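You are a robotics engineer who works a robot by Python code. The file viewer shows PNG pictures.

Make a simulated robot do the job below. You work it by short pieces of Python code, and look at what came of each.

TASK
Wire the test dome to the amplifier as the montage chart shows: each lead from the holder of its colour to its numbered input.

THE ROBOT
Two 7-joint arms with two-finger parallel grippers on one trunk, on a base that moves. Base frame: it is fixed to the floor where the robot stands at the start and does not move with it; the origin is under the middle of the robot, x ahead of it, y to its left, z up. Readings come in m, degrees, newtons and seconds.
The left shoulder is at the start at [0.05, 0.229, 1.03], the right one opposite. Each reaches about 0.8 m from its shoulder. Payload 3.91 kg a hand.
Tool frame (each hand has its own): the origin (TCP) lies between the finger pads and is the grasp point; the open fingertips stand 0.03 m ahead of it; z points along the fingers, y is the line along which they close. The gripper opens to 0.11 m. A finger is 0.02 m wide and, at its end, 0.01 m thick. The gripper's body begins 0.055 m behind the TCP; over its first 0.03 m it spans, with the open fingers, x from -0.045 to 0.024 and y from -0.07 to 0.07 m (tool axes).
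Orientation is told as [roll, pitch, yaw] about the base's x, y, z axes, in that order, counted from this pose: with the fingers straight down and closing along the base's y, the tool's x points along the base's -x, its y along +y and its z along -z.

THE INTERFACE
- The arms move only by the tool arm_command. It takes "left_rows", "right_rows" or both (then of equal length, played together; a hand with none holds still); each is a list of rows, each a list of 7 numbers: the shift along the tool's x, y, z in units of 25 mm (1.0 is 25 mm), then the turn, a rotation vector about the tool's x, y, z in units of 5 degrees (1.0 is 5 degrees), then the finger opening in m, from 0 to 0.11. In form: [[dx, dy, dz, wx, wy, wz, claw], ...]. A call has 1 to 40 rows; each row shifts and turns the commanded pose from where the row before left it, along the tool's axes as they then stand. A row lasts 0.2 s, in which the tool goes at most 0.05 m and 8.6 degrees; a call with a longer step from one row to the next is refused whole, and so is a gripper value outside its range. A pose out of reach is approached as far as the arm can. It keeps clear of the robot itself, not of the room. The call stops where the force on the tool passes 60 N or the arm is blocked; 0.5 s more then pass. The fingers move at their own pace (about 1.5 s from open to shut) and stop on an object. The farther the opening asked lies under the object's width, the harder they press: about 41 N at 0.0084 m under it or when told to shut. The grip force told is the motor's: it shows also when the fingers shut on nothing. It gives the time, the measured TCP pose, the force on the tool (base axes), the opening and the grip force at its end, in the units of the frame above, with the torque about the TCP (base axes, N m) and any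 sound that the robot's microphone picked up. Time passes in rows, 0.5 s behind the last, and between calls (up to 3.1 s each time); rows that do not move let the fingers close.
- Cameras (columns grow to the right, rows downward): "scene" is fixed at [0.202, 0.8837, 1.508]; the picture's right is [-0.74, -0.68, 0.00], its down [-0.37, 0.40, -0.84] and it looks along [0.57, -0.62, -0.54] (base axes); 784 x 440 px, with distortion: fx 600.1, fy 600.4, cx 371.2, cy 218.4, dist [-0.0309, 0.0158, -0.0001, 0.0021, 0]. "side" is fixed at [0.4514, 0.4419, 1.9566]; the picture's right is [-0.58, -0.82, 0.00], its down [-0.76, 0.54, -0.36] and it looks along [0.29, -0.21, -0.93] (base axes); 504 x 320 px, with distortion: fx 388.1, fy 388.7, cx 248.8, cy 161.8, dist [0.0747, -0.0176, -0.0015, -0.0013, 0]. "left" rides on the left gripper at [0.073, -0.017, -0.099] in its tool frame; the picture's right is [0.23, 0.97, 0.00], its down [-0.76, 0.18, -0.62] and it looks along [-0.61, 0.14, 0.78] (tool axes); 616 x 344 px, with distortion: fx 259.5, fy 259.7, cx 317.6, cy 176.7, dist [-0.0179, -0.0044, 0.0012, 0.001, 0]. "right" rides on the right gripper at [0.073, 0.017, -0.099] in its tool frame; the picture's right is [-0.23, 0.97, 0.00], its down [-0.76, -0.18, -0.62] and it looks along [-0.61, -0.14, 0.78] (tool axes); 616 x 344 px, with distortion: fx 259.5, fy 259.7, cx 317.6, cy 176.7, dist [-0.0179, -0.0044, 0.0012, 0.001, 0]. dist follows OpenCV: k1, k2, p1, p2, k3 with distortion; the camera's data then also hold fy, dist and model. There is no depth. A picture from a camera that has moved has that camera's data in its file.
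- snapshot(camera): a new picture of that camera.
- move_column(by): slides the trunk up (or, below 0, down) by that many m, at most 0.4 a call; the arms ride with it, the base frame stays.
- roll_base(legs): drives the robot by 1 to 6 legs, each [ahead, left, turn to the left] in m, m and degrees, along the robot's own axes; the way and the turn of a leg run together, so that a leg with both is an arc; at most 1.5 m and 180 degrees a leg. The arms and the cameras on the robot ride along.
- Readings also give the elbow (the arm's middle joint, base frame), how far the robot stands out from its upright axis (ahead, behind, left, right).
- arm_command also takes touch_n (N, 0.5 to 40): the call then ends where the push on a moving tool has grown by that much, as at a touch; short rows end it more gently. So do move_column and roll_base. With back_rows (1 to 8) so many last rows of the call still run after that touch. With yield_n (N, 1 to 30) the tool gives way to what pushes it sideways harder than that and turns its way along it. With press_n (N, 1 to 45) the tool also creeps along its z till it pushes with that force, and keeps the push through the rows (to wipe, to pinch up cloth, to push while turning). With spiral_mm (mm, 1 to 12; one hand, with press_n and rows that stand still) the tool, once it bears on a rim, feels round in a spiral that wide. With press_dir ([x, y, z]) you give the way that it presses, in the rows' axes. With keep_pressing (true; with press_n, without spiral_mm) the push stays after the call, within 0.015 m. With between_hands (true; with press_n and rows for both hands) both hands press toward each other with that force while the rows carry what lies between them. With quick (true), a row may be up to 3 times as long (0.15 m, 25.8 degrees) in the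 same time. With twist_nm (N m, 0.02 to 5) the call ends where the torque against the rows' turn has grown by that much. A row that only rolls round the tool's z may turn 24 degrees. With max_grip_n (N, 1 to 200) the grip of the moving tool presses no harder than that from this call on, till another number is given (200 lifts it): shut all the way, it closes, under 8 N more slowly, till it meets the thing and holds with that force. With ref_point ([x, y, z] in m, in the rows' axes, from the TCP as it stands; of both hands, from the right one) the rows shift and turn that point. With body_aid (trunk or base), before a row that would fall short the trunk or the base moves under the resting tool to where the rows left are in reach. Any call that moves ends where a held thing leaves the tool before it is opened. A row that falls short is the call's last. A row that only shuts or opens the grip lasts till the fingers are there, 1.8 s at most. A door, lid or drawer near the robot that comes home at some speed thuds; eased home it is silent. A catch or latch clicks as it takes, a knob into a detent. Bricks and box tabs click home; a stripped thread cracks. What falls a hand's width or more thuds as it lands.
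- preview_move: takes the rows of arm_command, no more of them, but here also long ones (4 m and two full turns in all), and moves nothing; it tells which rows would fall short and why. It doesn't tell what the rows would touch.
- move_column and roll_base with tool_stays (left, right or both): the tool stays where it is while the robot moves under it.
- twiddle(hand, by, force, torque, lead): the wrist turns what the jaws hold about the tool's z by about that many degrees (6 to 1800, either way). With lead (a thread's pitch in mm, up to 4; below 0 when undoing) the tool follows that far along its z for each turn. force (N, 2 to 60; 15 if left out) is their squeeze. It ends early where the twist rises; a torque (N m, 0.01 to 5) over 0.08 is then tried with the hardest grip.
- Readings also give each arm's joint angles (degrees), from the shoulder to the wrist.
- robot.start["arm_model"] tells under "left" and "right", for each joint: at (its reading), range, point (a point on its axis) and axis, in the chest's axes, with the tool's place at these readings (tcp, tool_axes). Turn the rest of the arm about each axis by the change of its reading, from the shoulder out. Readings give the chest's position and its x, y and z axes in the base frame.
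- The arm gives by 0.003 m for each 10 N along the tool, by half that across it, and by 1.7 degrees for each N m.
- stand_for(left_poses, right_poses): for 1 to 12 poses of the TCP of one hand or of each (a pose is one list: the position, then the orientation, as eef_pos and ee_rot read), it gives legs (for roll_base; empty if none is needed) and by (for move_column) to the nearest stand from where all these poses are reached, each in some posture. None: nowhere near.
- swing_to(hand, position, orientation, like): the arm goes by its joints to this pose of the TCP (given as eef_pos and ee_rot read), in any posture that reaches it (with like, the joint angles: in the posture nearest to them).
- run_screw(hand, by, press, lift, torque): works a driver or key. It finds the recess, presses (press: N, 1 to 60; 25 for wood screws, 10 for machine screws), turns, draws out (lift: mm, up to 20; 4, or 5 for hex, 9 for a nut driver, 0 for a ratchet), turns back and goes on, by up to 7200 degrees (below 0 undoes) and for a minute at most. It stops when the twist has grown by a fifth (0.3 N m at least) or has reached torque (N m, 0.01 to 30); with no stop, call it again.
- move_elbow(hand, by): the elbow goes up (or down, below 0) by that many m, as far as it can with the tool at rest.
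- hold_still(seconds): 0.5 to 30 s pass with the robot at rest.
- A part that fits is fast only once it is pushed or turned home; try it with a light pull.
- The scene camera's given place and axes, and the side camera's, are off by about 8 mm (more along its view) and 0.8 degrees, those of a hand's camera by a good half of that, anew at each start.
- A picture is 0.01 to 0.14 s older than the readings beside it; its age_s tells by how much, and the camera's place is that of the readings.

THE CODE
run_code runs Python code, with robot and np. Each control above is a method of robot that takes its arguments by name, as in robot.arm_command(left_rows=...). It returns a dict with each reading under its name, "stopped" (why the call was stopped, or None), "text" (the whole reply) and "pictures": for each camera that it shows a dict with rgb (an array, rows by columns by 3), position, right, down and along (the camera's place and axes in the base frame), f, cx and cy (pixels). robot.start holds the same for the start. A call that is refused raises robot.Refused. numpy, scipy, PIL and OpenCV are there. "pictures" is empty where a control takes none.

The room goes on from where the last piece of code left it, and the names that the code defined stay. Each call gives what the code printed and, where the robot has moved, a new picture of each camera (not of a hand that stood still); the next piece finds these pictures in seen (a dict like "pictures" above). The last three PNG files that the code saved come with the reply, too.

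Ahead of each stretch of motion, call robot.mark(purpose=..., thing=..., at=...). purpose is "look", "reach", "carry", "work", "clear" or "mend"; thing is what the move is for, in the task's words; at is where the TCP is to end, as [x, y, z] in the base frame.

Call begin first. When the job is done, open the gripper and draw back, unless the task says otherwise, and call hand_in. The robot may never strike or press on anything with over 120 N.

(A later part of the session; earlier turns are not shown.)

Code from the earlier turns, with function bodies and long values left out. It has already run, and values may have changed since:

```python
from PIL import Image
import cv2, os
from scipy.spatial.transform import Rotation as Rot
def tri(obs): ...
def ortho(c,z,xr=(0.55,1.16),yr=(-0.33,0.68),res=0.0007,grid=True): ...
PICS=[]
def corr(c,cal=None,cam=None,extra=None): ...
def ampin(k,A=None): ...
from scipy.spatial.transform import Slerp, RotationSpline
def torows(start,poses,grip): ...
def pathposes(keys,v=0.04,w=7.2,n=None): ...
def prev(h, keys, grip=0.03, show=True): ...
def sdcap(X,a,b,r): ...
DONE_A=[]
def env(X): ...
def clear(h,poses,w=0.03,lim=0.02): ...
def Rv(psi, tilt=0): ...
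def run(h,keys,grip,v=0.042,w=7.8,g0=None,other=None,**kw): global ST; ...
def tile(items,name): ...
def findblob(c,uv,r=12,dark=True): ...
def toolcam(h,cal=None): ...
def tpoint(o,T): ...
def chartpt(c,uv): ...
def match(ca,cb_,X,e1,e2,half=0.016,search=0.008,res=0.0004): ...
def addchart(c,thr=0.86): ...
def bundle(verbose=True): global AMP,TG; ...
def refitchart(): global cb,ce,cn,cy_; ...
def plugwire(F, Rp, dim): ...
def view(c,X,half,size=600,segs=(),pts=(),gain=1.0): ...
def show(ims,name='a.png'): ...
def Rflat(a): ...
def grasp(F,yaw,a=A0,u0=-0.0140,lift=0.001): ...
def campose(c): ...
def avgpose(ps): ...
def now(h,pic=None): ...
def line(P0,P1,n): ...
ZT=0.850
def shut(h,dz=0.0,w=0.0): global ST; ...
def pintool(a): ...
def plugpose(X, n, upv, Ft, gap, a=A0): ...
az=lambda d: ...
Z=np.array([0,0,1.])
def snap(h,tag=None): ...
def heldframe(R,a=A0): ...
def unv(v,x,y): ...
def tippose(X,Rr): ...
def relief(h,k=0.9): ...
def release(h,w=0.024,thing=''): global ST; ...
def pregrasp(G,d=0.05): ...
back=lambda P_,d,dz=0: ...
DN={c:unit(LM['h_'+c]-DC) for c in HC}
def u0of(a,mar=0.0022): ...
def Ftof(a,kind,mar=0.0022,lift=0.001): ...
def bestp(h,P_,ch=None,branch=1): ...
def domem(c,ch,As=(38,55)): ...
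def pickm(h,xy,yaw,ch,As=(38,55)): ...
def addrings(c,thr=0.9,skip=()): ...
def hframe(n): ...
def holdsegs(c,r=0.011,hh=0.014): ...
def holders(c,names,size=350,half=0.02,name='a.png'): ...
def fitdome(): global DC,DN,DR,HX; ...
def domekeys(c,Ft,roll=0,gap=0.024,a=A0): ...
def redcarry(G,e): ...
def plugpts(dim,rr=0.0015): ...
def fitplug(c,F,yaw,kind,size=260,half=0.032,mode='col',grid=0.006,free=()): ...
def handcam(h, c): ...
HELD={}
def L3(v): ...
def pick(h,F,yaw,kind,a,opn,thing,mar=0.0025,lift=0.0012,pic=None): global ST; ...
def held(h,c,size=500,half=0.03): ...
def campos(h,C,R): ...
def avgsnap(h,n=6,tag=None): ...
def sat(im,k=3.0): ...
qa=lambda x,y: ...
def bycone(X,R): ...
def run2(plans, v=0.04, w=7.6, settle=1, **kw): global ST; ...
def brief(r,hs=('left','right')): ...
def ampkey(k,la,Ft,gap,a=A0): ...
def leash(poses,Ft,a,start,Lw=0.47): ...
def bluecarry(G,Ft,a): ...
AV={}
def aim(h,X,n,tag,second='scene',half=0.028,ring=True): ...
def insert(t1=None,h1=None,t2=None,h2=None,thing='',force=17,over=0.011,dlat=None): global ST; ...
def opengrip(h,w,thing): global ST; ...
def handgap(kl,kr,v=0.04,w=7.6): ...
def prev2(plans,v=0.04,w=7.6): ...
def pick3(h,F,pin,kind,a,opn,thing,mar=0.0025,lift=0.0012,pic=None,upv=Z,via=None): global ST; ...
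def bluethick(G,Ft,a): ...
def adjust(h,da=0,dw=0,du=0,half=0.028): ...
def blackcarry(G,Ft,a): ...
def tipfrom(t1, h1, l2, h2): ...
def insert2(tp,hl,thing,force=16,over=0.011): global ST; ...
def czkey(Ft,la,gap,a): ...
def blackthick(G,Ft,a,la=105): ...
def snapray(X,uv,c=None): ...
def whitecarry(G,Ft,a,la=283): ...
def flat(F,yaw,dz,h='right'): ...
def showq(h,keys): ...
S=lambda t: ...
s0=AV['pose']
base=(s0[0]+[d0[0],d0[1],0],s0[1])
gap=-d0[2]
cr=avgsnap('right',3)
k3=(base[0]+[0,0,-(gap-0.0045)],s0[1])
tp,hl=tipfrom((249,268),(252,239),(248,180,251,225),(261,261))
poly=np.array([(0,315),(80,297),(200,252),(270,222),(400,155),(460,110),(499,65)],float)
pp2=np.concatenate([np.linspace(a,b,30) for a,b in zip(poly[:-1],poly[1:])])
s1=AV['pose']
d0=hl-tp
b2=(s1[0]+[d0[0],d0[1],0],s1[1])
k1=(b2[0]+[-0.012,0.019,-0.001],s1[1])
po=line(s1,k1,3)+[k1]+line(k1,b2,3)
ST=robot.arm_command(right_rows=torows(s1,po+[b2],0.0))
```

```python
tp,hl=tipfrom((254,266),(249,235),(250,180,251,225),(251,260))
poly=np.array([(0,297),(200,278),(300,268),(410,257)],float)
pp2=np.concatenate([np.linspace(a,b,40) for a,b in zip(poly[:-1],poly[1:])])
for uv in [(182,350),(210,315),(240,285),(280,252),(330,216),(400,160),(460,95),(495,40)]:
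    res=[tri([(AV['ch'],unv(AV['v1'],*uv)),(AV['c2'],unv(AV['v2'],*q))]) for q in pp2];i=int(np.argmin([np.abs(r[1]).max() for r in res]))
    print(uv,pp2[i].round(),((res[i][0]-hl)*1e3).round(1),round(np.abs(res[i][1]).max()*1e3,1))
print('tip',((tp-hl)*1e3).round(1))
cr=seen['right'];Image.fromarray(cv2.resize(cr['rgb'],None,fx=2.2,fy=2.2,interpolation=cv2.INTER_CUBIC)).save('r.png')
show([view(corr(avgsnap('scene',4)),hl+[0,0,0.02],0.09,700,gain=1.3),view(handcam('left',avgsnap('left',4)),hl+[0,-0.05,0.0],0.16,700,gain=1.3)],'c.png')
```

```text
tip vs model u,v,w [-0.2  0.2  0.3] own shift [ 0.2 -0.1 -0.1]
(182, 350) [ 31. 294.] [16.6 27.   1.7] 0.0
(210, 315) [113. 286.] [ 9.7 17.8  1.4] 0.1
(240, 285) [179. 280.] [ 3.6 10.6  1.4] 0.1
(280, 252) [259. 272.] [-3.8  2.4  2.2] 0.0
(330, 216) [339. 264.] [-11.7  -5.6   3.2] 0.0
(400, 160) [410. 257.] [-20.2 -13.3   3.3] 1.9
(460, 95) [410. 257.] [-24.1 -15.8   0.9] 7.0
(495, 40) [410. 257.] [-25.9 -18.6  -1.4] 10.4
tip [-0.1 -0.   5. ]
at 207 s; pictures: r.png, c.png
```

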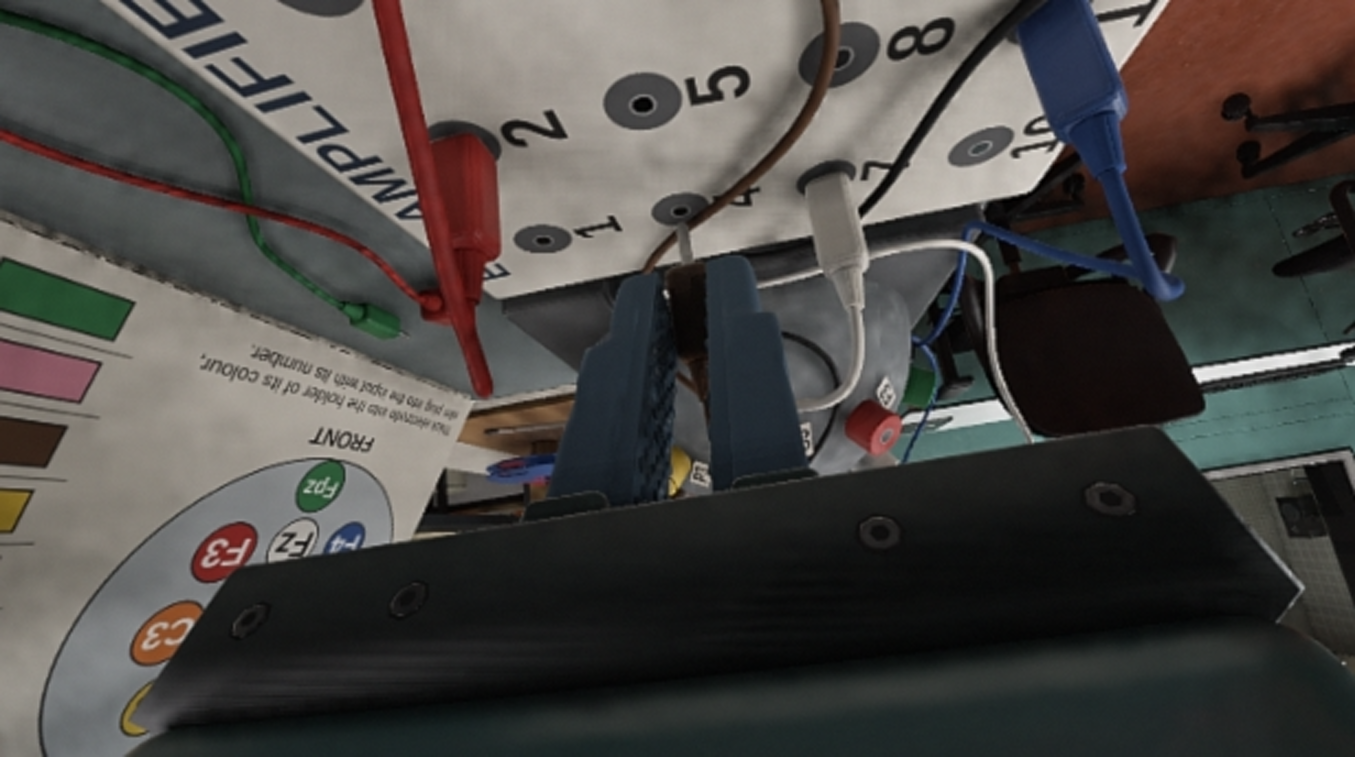

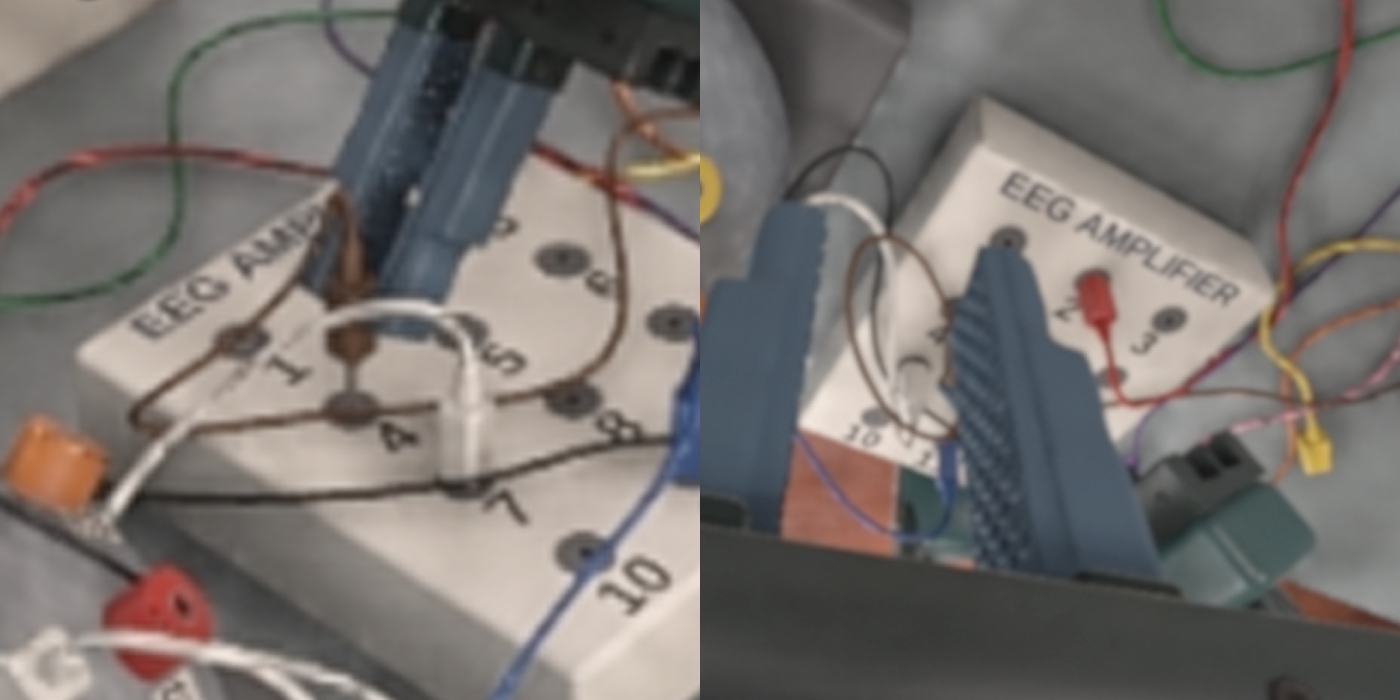

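```python
s1=AV['pose'];T0=s1[0]+(hl-tp);R=s1[1]
at=lambda x,y,z:(T0+np.array([x,y,z])*1e-3,R)
print(clear('right',[at(-13,23,0.5)],0.011,0.02))
po=line(s1,at(8,1,3),1)+line(at(8,1,3),at(8,1,0.6),1)+line(at(8,1,0.6),at(-13,23,0.6),6)+[at(-13,23,0.6)]+line(at(-13,23,0.6),at(-8,16,6),2)+line(at(-8,16,6),at(0,0,6),3)
ST=robot.arm_command(right_rows=torows(s1,po+[po[-1]],0.0),touch_n=7);brief(ST,['right'])
seen['right']=avgsnap('right',3)
aim('right',ampin(4),Z,'brown_aim4',second='scene',half=0.035)
```

```text
tip-aplug 4@0 fing-aplug 6@0 tip-amp 17@0
t 210.8 stop:  heard: None
  right [0.7014, 0.3462, 0.9494] F [-0.1, 0.2, 0.5] w 0.0107 q [85, -5, -109, 82, 73, -33, 22]
ring 0.84 [0.4 2.6]
tip-hole [-0.8  0.8  7.8] along 7.8 tilt 0.2
at 211 s; pictures: scene, side, a.png
```

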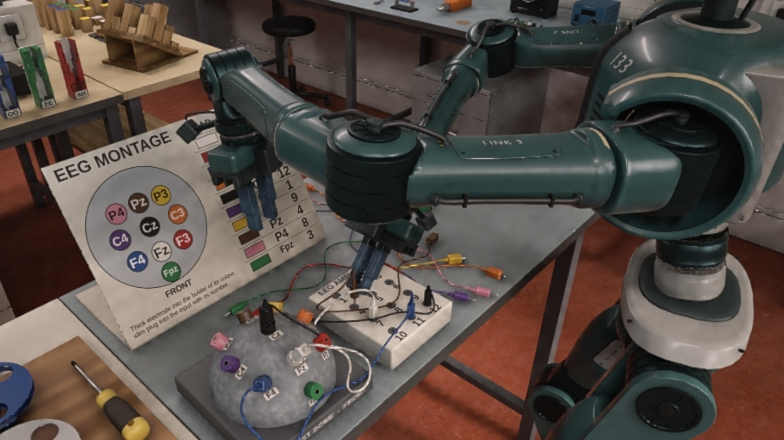

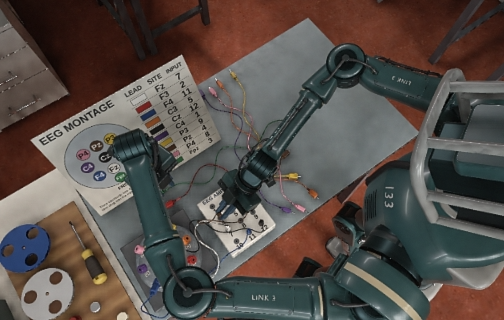

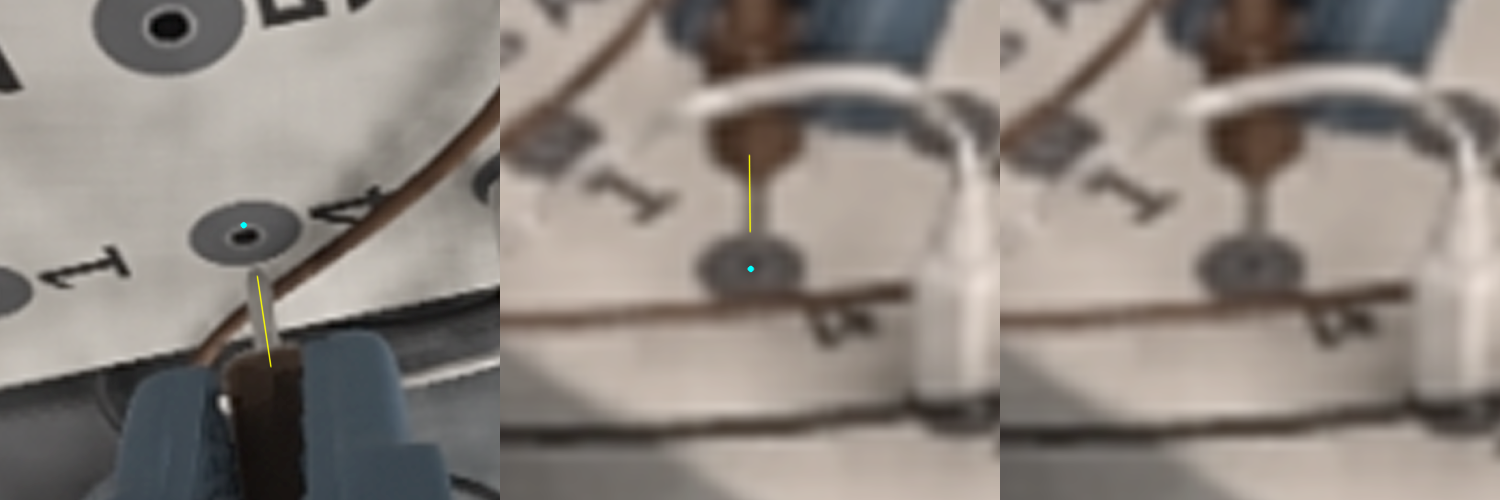

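```python
tp,hl=tipfrom((257,273),(245,235),(255,180,256,225),(251,266))
print(insert2(tp,hl,'brown lead, slim plug into input 4'))
```

```text
tip vs model u,v,w [0.2 0.1 0.3] own shift [-0.  -0.7 -1.2]
shift [0.9 0.2 0. ] gap 6.4
t 214.6 stop: stopped in row 16 (right hand): the force on the tool changed by as much as was asked; the heard: snap
  right [0.7021, 0.3452, 0.9289] F [-1.6, -1.7, 5.0] w 0.0107 q [82, -5, -110, 80, 72, -32, 20]
depth 14.1 side [-0.3 -0.5  0. ]
snap
at 215 s; pictures: scene, right, side, a.png
```

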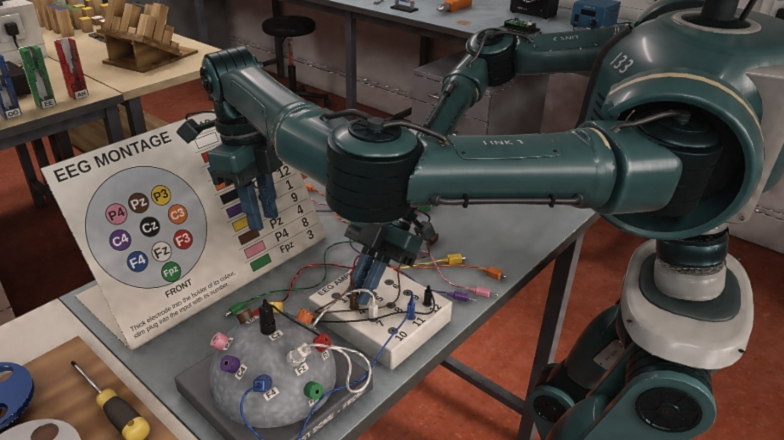

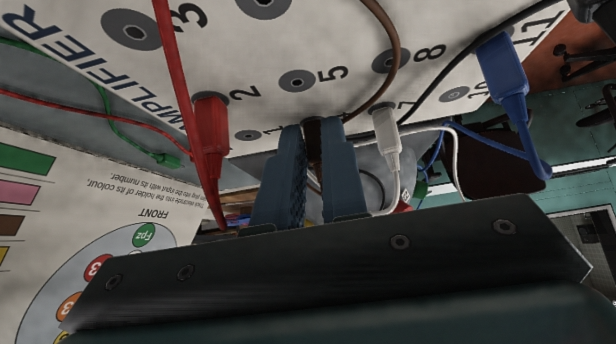

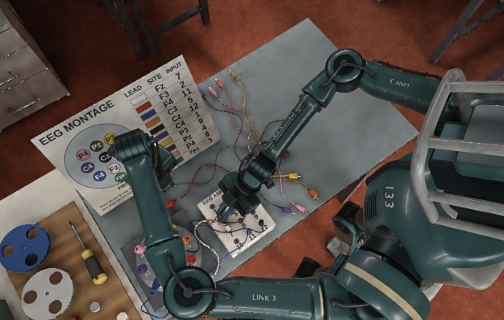

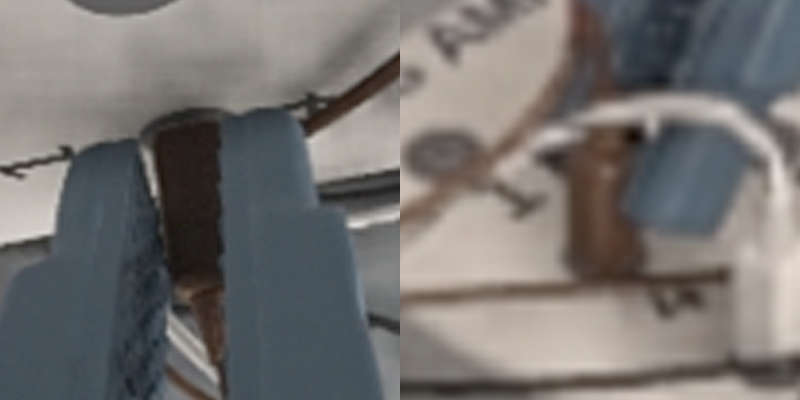

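```python
DONE_A.append(4)
opengrip('right',0.021,'brown lead, slim plug')
r0=now('right',snap('right'))
K=(np.array([0.755,0.17,1.02]),Rv(295,5))
kr=[r0,back(r0,0.045,0.02),(np.array([0.72,0.26,1.03]),Rv(282,-20)),K]
print(clear('right',pathposes(kr),0.021,0.02))
if prev('right',kr): run2({'right':(kr,0.021)},settle=0)
cr=avgsnap('right',5);ch=handcam('right',cr)
Image.fromarray(ortho(ch,ZT+0.004,xr=(0.58,1.0),yr=(-0.05,0.4),res=0.0004,grid=0.05)).save('o.png')
Image.fromarray(cv2.resize(cr['rgb'],None,fx=2.4,fy=2.4,interpolation=cv2.INTER_CUBIC)).save('r.png')
```

```text
t 215.3 stop:  heard: None
  right [0.7033, 0.3444, 0.9301] F [0.1, 0.2, 0.6] w 0.0208 q [82, -5, -110, 80, 72, -32, 20]
tip-aplug 3@0 fing-aplug 8@0
rows 11 | own: margin 26 step 8 end [  99.    6. -105.   92.   98.  -81.  -15.] | every row is in reach
t 217.7 stop:  heard: None
  right [0.7532, 0.1698, 1.0214] F [0.1, -0.3, 0.5] w 0.0208 q [103, 5, -109, 92, 102, -76, -16]
right off [-1.8 -0.2  1.4] 0.18 rows 10
at 218 s; pictures: scene, right, side, o.png, r.png
```

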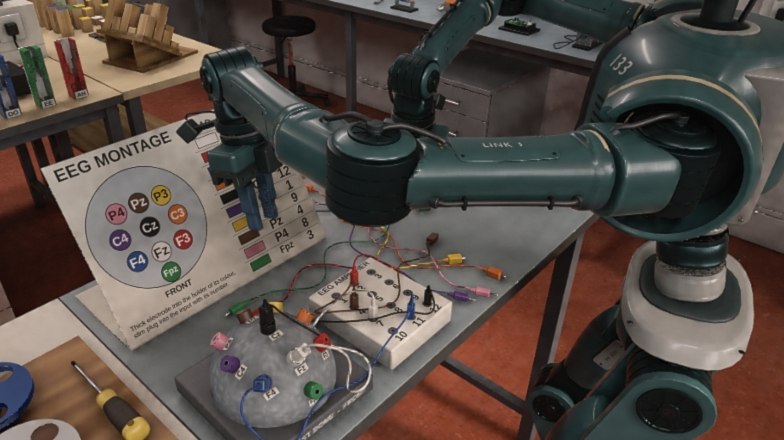

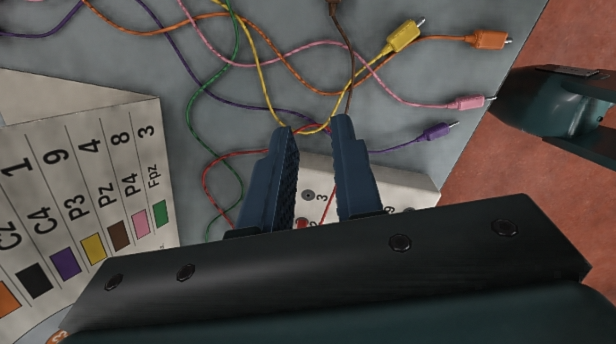

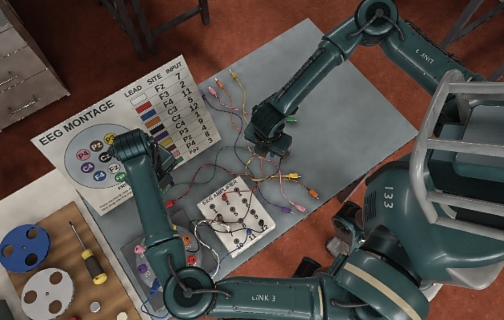

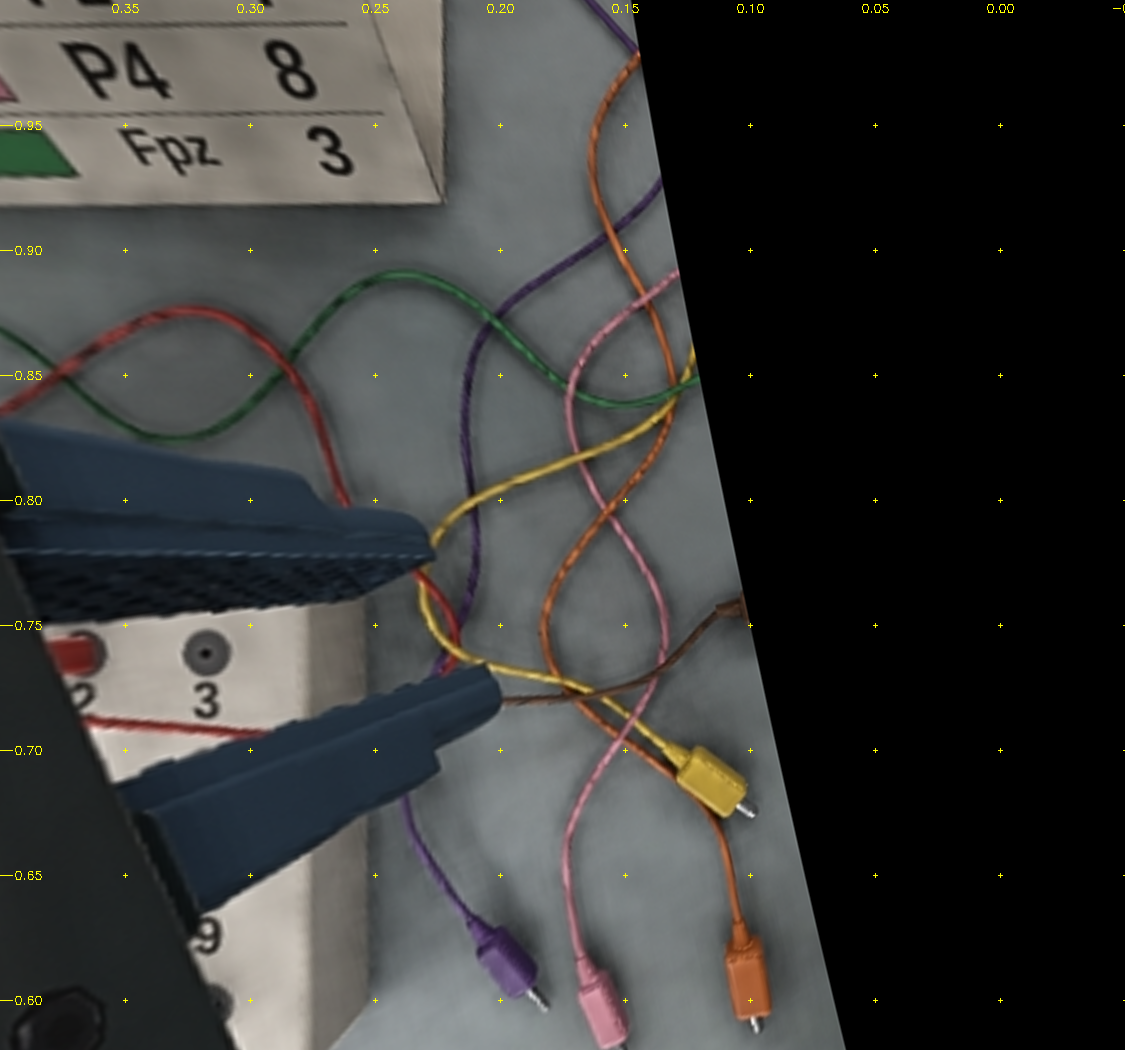

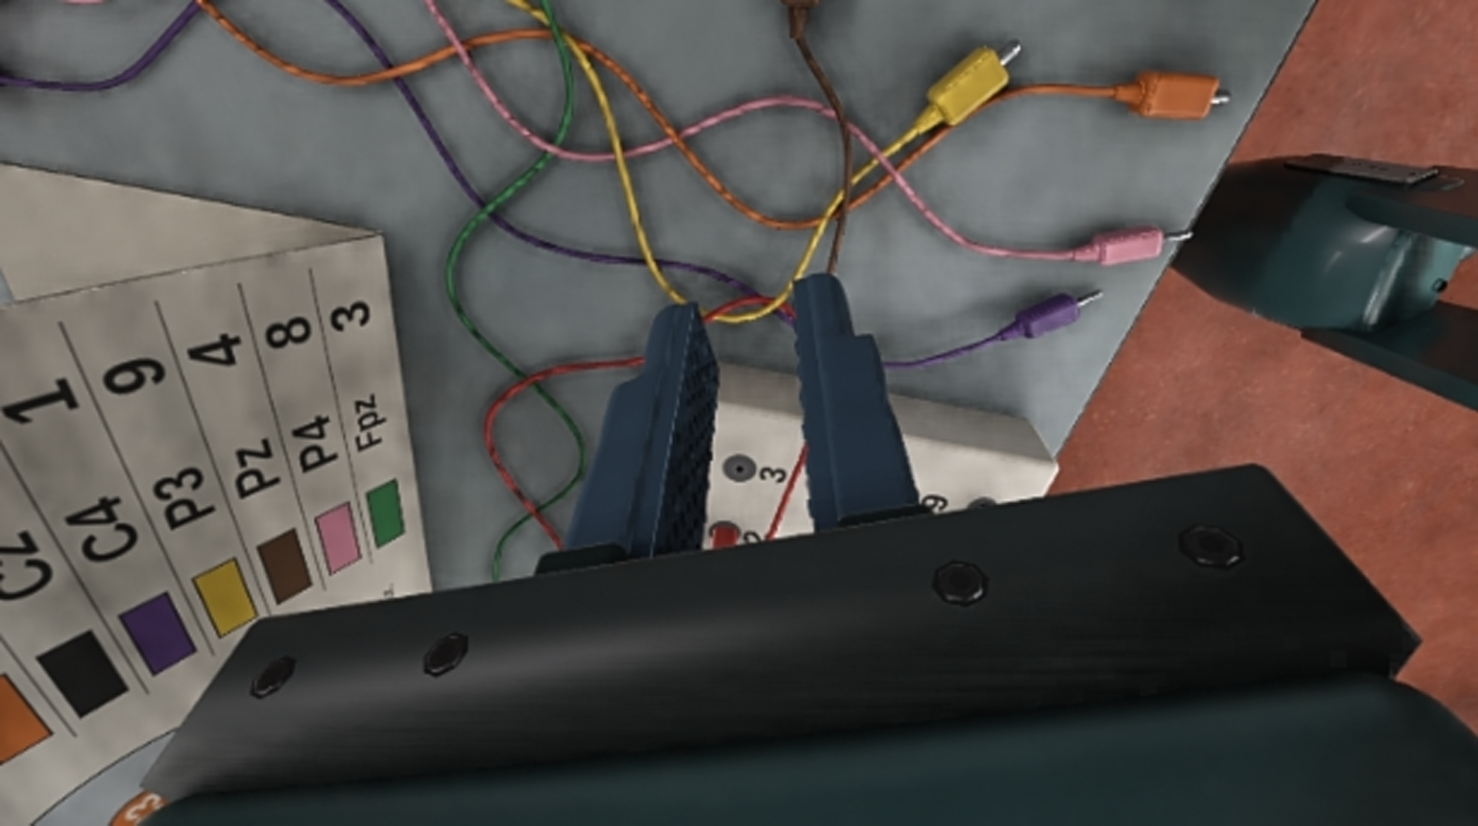

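```python
show([view(ch,np.array([0.905,0.155,0.853]),0.025,400,gain=1.4),view(ch,np.array([0.975,0.146,0.853]),0.025,400,gain=1.4),view(ch,np.array([0.745,0.218,0.853]),0.03,400,gain=1.4),view(ch,np.array([0.843,0.135,0.853]),0.03,400,gain=1.4)])
print(len(PICS),[p.get('tag') for p in PICS][-12:])
```

```text
56 ['b3', 'k3', 'k3', 'k4', 'k4', 'k5', 'w1', 'white_aim', 'brown_aim', 'brown_aim2', 'brown_aim3', 'brown_aim4']
at 218 s; pictures: a.png
```

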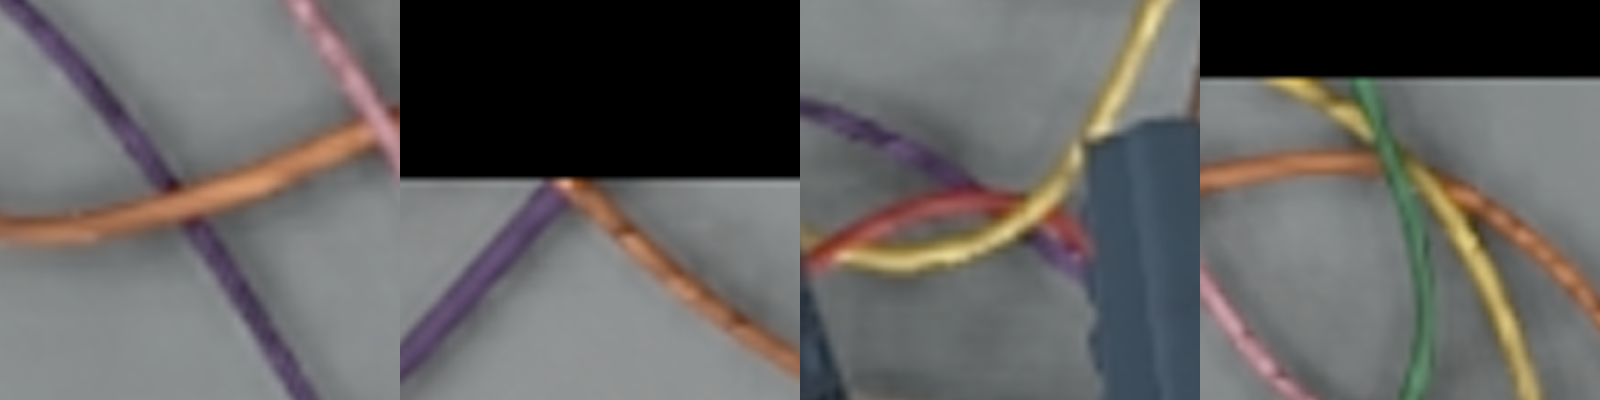

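```python
r0=now('right',cr);WR=(np.array([0.97,-0.10,1.02]),Rv(355,25))
kr=[r0,(np.array([0.86,0.04,1.04]),Rv(325,15)),WR]
cs=corr(avgsnap('side',4));cc_=corr(avgsnap('scene',5));clw=handcam('left',avgsnap('left',5))
Fb,yb,vw=fitplug(cc_,(0.765,0.072),-75,'thick',grid=0.008);F2,y2,vw2=fitplug(clw,Fb,yb,'thick',grid=0.008);show([vw,vw2])
```

```text
fit [0.7593 0.0791 0.857 ] yaw -79.6 moved [-5.7  7.1  0. ] 
fit [0.7595 0.0779 0.857 ] yaw -80.5 moved [ 0.2 -1.2  0. ]
at 218 s; pictures: a.png
```

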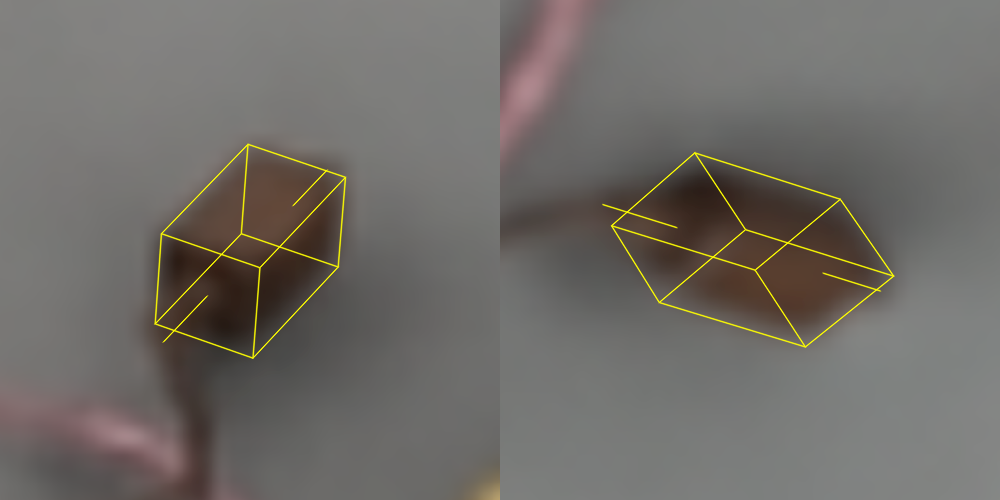

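```python
aL=48;Fb=(Fb+F2)/2;yb=-80
G=grasp(Fb,yb,aL,u0of(aL,0.0025),0.0012);PG=pregrasp(G,0.05)
l0=now('left',snap('left'));sl2=Slerp([0,1],Rot.from_matrix([l0[1],PG[1]]))
kl=[l0,(np.array([0.785,0.34,1.07]),sl2(.4).as_matrix()),(np.array([0.755,0.21,1.02]),sl2(.82).as_matrix()),PG]
print(clear('left',pathposes(kl)+[G],0.025,0.03),'gap',handgap(kl,kr),bestp('left',G,None,1))
if prev2({'left':kl,'right':kr}):
    robot.mark(purpose='reach',thing='brown lead, thick electrode',at=L3(PG[0]))
    run2({'left':(kl,0.025),'right':(kr,0.025)})
    cl=avgsnap('left',4);ch=handcam('left',cl)
    Fb,yb,vw=fitplug(ch,Fb,yb,'thick');show([vw,view(ch,Fb,0.07,500,gain=1.2)])
    cr=avgsnap('right',5);Image.fromarray(cv2.resize(cr['rgb'],None,fx=2.4,fy=2.4,interpolation=cv2.INTER_CUBIC)).save('r.png')
```

```text
tip-table 1@18 fing-table 20@18 gap 0.1387713315152373 (np.float64(47.76490740504671), array([  40.0171,   25.1846,  -64.1749,   96.2351, -106.3095,   60.8414,  -43.4526]))
every row is in reach
t 221.7 stop:  heard: None
  left [0.7523, 0.1238, 0.9316] F [-1.6, -0.9, -0.3] w 0.0259 q [63, 33, -87, 102, -90, 47, -36]
  right [0.9673, -0.1017, 1.0196] F [-0.4, 0.4, 0.2] w 0.0245 q [108, 49, -123, 100, 72, -62, -101]
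left off [ 1.1 -1.2  1.7] 0.26 rows 18
right off [-2.7 -1.7 -0.4] 0.45 rows 18
fit [0.7606 0.0772 0.857 ] yaw -80.9 moved [ 1.2 -1.2  0. ]
at 222 s; pictures: scene, right, left, side, a.png, r.png
```

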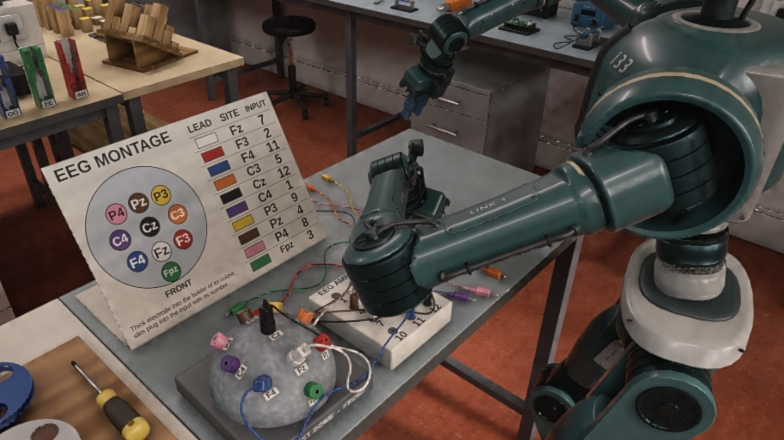

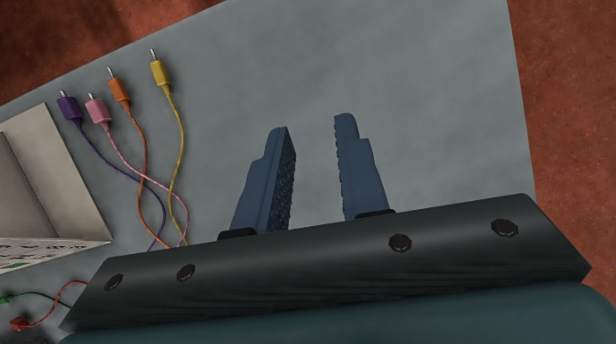

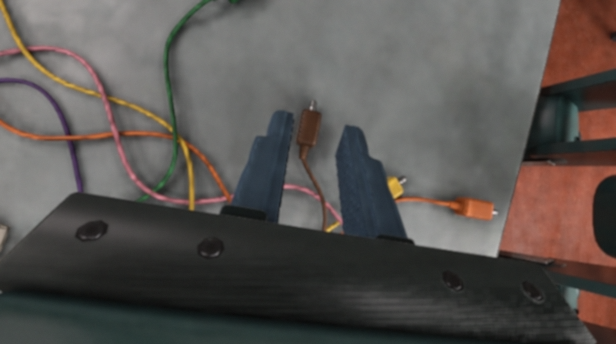

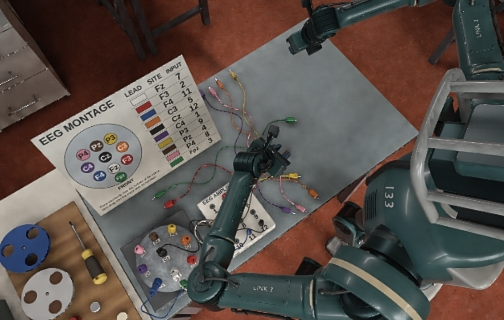

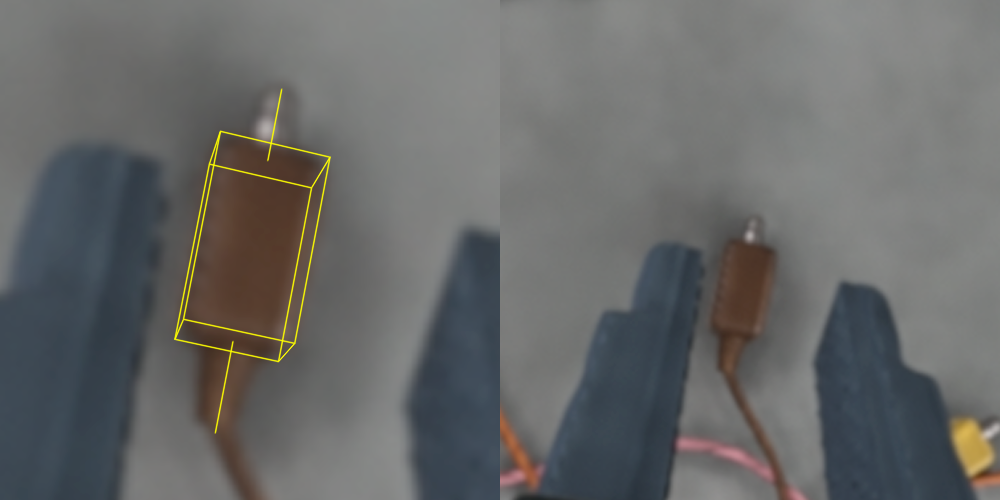

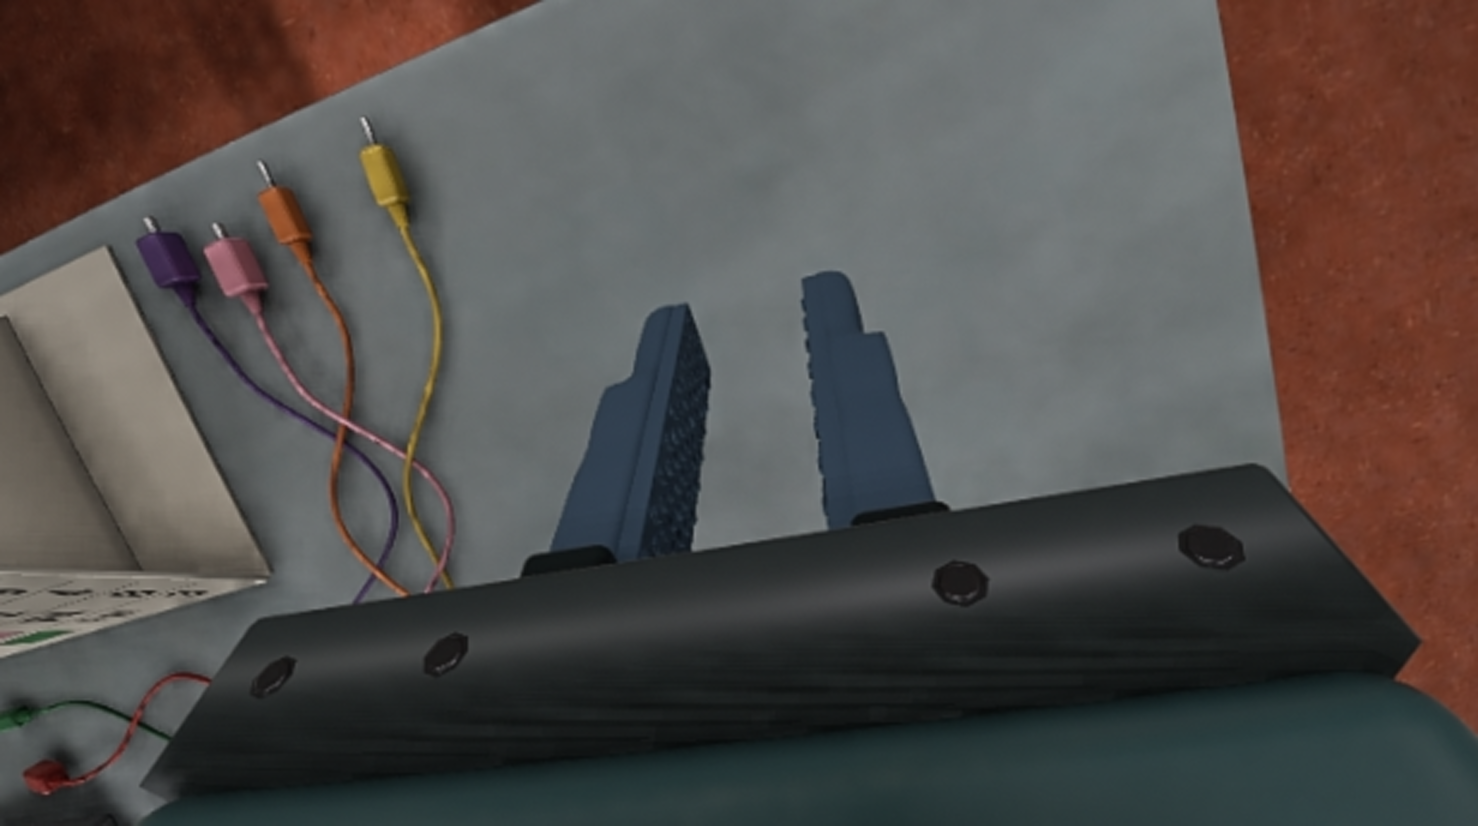

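```python
ok=pick('left',Fb,yb,'thick',48,0.025,'brown lead, thick electrode',pic=cl);print(ok)
H=HELD['left'];l0=H['G']
P=domekeys('brown',H['Ft'],40,0.022,H['a']);print(P[0],'x',P[1][:,0].round(2),'z',P[1][:,2].round(2))
A4=ampin(4)+[0,0,0.036]
kl=[l0,(np.array([0.75,0.115,0.96]),l0[1]),(np.array([0.745,0.16,1.15]),Rv(275,35)),(np.array([0.76,0.31,1.31]),Rv(262,25)),(np.array([0.81,0.46,1.25]),Rv(245,10)),(np.array([0.81,0.515,1.12]),Rv(232,-3)),(P[0]+0.03*DN['brown'],P[1]),P]
print([round(np.linalg.norm(k[0]-A4),3) for k in kl]);showq('left',kl)
print(clear('left',pathposes(kl),0.014,0.04));prev('left',kl,0.0)
```

```text
clear: tip-table 1@6
t 223.8 stop:  heard: None
  left [0.7546, 0.1073, 0.8795] F [-0.1, -0.3, -0.6] w 0.0137 q [59, 29, -88, 96, -92, 43, -40]
Ft [ 7.4 -0.7 37.2] planned [ 6.7  0.  36.9] a 47.7
True
[0.7653 0.5245 1.021 ] x [-0.85 -0.41 -0.32] z [ 0.1   0.47 -0.88]
[np.float64(0.272), np.float64(0.26), np.float64(0.306), np.float64(0.388), np.float64(0.349), np.float64(0.263), np.float64(0.21), np.float64(0.191)]
[0.755 0.107 0.88 ] 48 [  40.   25.  -64.   96. -106.   61.  -44.]
[0.75  0.115 0.96 ] 38 [  42.   25.  -55.  106. -106.   73.  -36.]
[0.745 0.16  1.15 ] 36 [ 88.  36. -73. 108. -70.  75. -29.]
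[0.76 0.31 1.31] 21 [ 141.   32. -126.   75.  -24.   93.  -80.]
[0.81 0.46 1.25] 13 [ 130.   28. -134.   53.  -41.  100. -117.]
[0.81  0.515 1.12 ] 27 [ 111.   45. -111.   71.  -77.   88. -121.]
[0.782 0.524 1.046] 30 [ 107.   49. -117.   93. -108.   83. -121.]
[0.765 0.525 1.021] 29 [ 105.   52. -118.   97. -111.   82. -118.]
tip-table 19@0 tip-hold 25@28 fing-table 38@0 tip-dome 38@28 fing-dplug 39@28
rows 29 | own: margin 13 step 10 end [ 108.   50. -123.   97. -109.   79. -117.] | every row is in reach
at 224 s; pictures: scene, left, side
```

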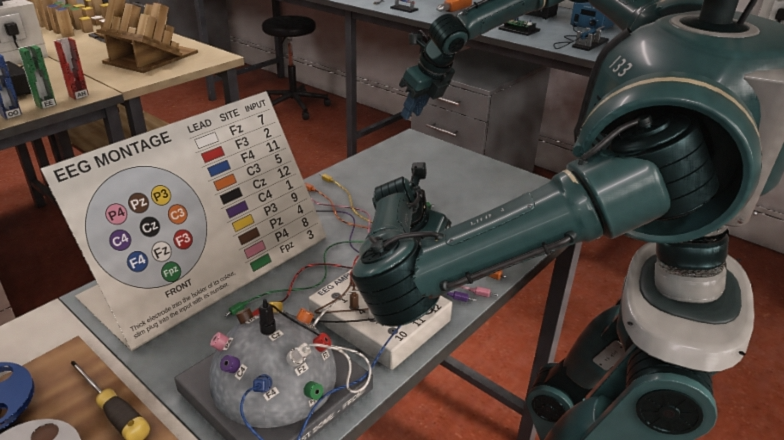

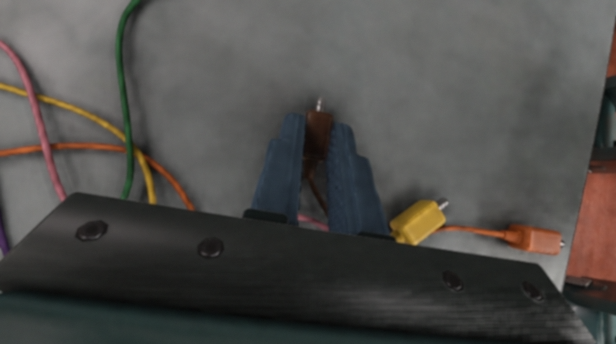

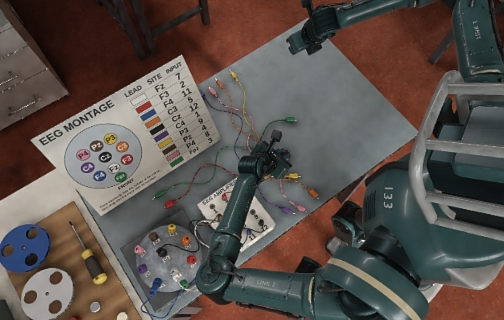

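```python
kl=[l0,(np.array([0.75,0.115,0.96]),l0[1]),(np.array([0.745,0.16,1.15]),Rv(275,35)),(np.array([0.77,0.31,1.31]),Rv(268,22)),(np.array([0.835,0.51,1.25]),Rv(258,5)),(np.array([0.855,0.64,1.13]),Rv(248,-8)),(np.array([0.825,0.59,1.065]),Rv(235,-15)),(P[0]+0.028*DN['brown'],P[1]),P]
print([round(np.linalg.norm(k[0]-A4),3) for k in kl]);showq('left',kl)
print(clear('left',pathposes(kl),0.014,0.06));prev('left',kl,0.0)
```

```text
[np.float64(0.272), np.float64(0.26), np.float64(0.306), np.float64(0.39), np.float64(0.374), np.float64(0.37), np.float64(0.287), np.float64(0.208), np.float64(0.191)]
[0.755 0.107 0.88 ] 48 [  40.   25.  -64.   96. -106.   61.  -44.]
[0.75  0.115 0.96 ] 38 [  42.   25.  -55.  106. -106.   73.  -36.]
[0.745 0.16  1.15 ] 36 [ 88.  36. -73. 108. -70.  75. -29.]
[0.77 0.31 1.31] 22 [ 141.   31. -125.   75.  -28.   91.  -73.]
[0.835 0.51  1.25 ] 12 [ 122.   26. -128.   36.  -51.  103. -113.]
[0.855 0.64  1.13 ] -1 None
[0.825 0.59  1.065] 36 [ 100.   49. -104.   67.  -94.   79. -122.]
[0.781 0.524 1.044] 30 [ 107.   49. -117.   94. -108.   83. -121.]
[0.765 0.525 1.021] 29 [ 105.   52. -118.   97. -111.   82. -118.]
tip-table 20@0 tip-hold 25@32 tip-dome 38@32 fing-table 38@0 fing-dplug 39@32 tip-dplug 46@32 fing-hold 50@32 fing-dome 58@32 body-table 58@0 body-dplug 58@32
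rows 33 | own: none at 21 | left hand would fall short: row 22, 23 (row 22: the arm is stretched; short by 0.011 m and 1.0 degrees; another posture of the arm reaches the last pose; with body_aid the robot looks for a place from which the rows are in reach)
at 224 s; pictures: scene, side
```

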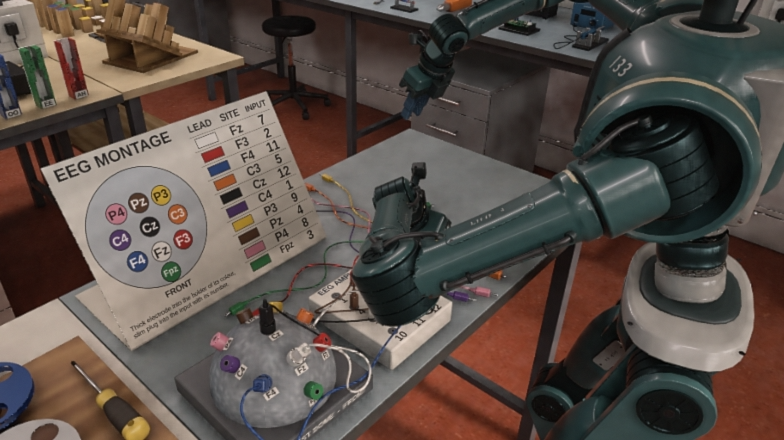

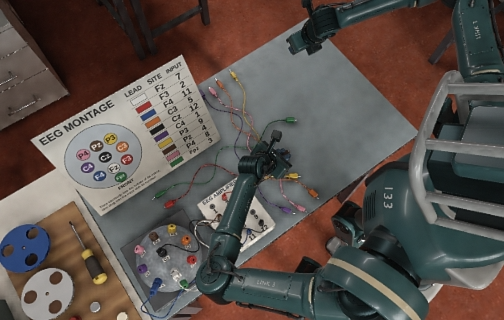

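```python
kl[4]=(np.array([0.835,0.51,1.24]),Rv(260,-5));kl[5]=(np.array([0.855,0.64,1.12]),Rv(250,-24));kl[6]=(np.array([0.825,0.59,1.065]),Rv(235,-22))
showq('left',kl[4:7]);print(clear('left',pathposes(kl),0.014,0.04))
if prev('left',kl,0.0):
    robot.mark(purpose='carry',thing='brown lead, thick electrode to Pz',at=L3(P[0]))
    run2({'left':(kl,0.0)})
    seen['left']=avgsnap('left',3)
    aim('left',HX['brown'],DN['brown'],'brownD_aim',second='scene')
```

```text
[0.835 0.51  1.24 ] 18 [ 125.   29. -125.   50.  -62.   97. -104.]
[0.855 0.64  1.12 ] 33 [ 103.   40. -105.   50. -100.   81. -116.]
[0.825 0.59  1.065] 39 [  99.   52. -103.   74. -103.   76. -116.]
tip-table 20@0 tip-hold 25@31 tip-dome 38@31 fing-table 39@0 fing-dplug 39@31
rows 32 | own: margin 16 step 11 end [ 108.   50. -123.   97. -109.   79. -117.] | every row is in reach
t 230.6 stop:  heard: None
  left [0.7682, 0.5238, 1.0222] F [-0.1, 0.6, -0.7] w 0.0137 q [107, 50, -121, 96, -109, 80, -117]
left off [ 2.9 -0.7  1.2] 0.32 rows 33
ring 0.55 [-0.6  4.2]
tip-hole [ 9.4 -0.2 11.5] along 14.8 tilt 0.4
at 231 s; pictures: scene, left, side, a.png
```

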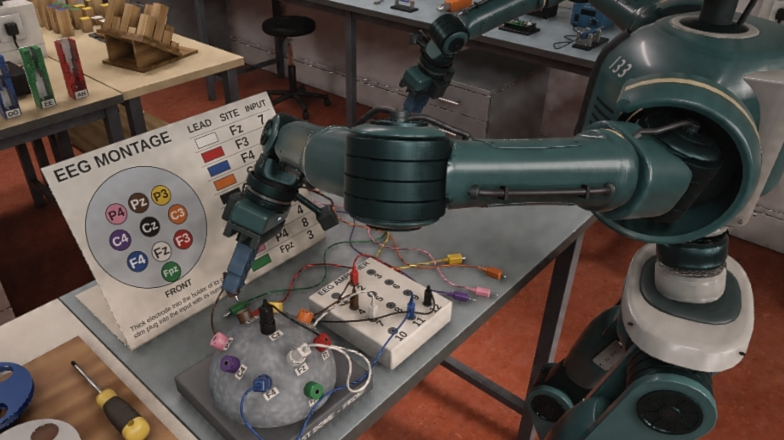

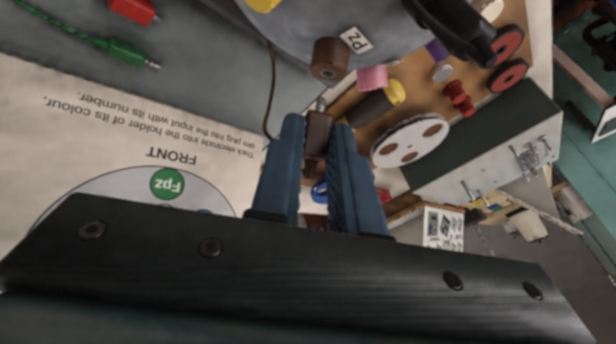

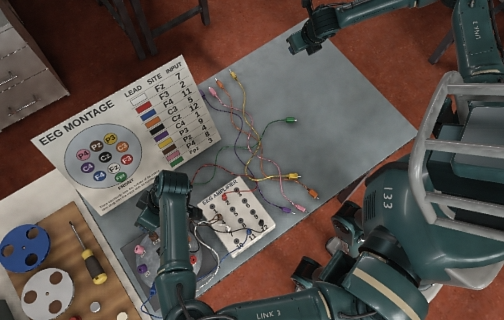

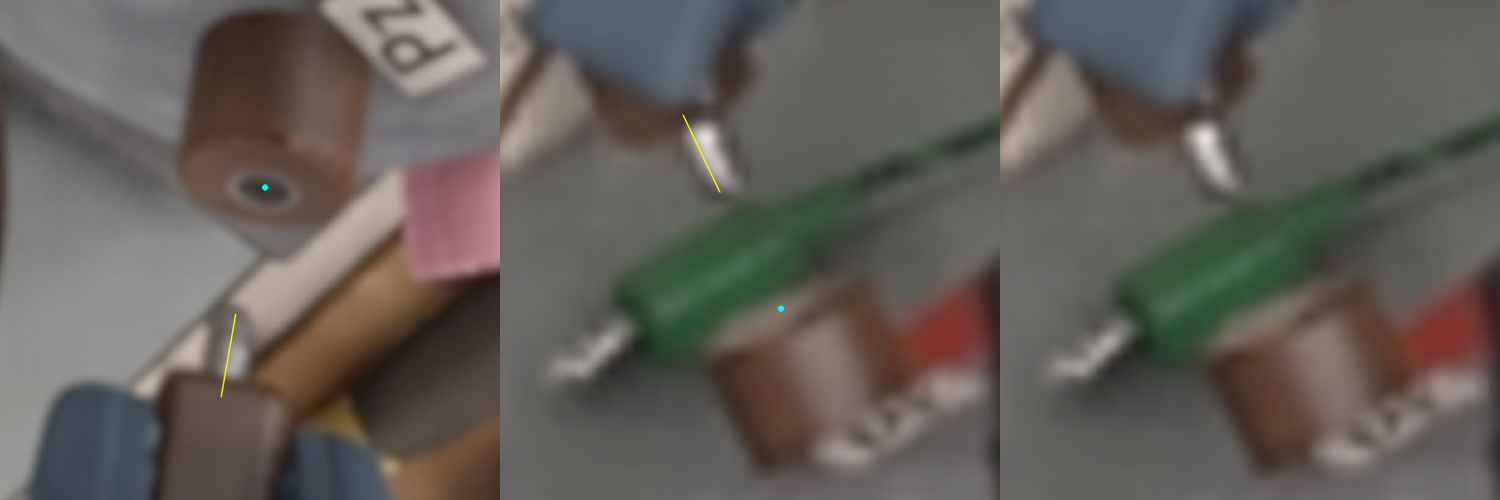

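```python
tp,hl=tipfrom((235,312),(264,189),(204,132,229,190),(284,314))
print(insert2(tp,hl,'brown lead, thick electrode into Pz'))
```

```text
tip vs model u,v,w [-0.2 -0.2  0.9] own shift [-0.2 -0.  -0.1]
shift [-0.4  0.7  0.3] gap 14.8
t 234.2 stop: stopped in row 15 (left hand): the force on the tool changed by as much as was asked; the  heard: snap
  left [0.7531, 0.5253, 1.0037] F [1.8, -0.6, 2.3] w 0.0137 q [106, 52, -123, 100, -112, 78, -114]
depth 9.5 side [-0.4 -0.1  0.3]
snap
at 234 s; pictures: scene, left, side, a.png
```

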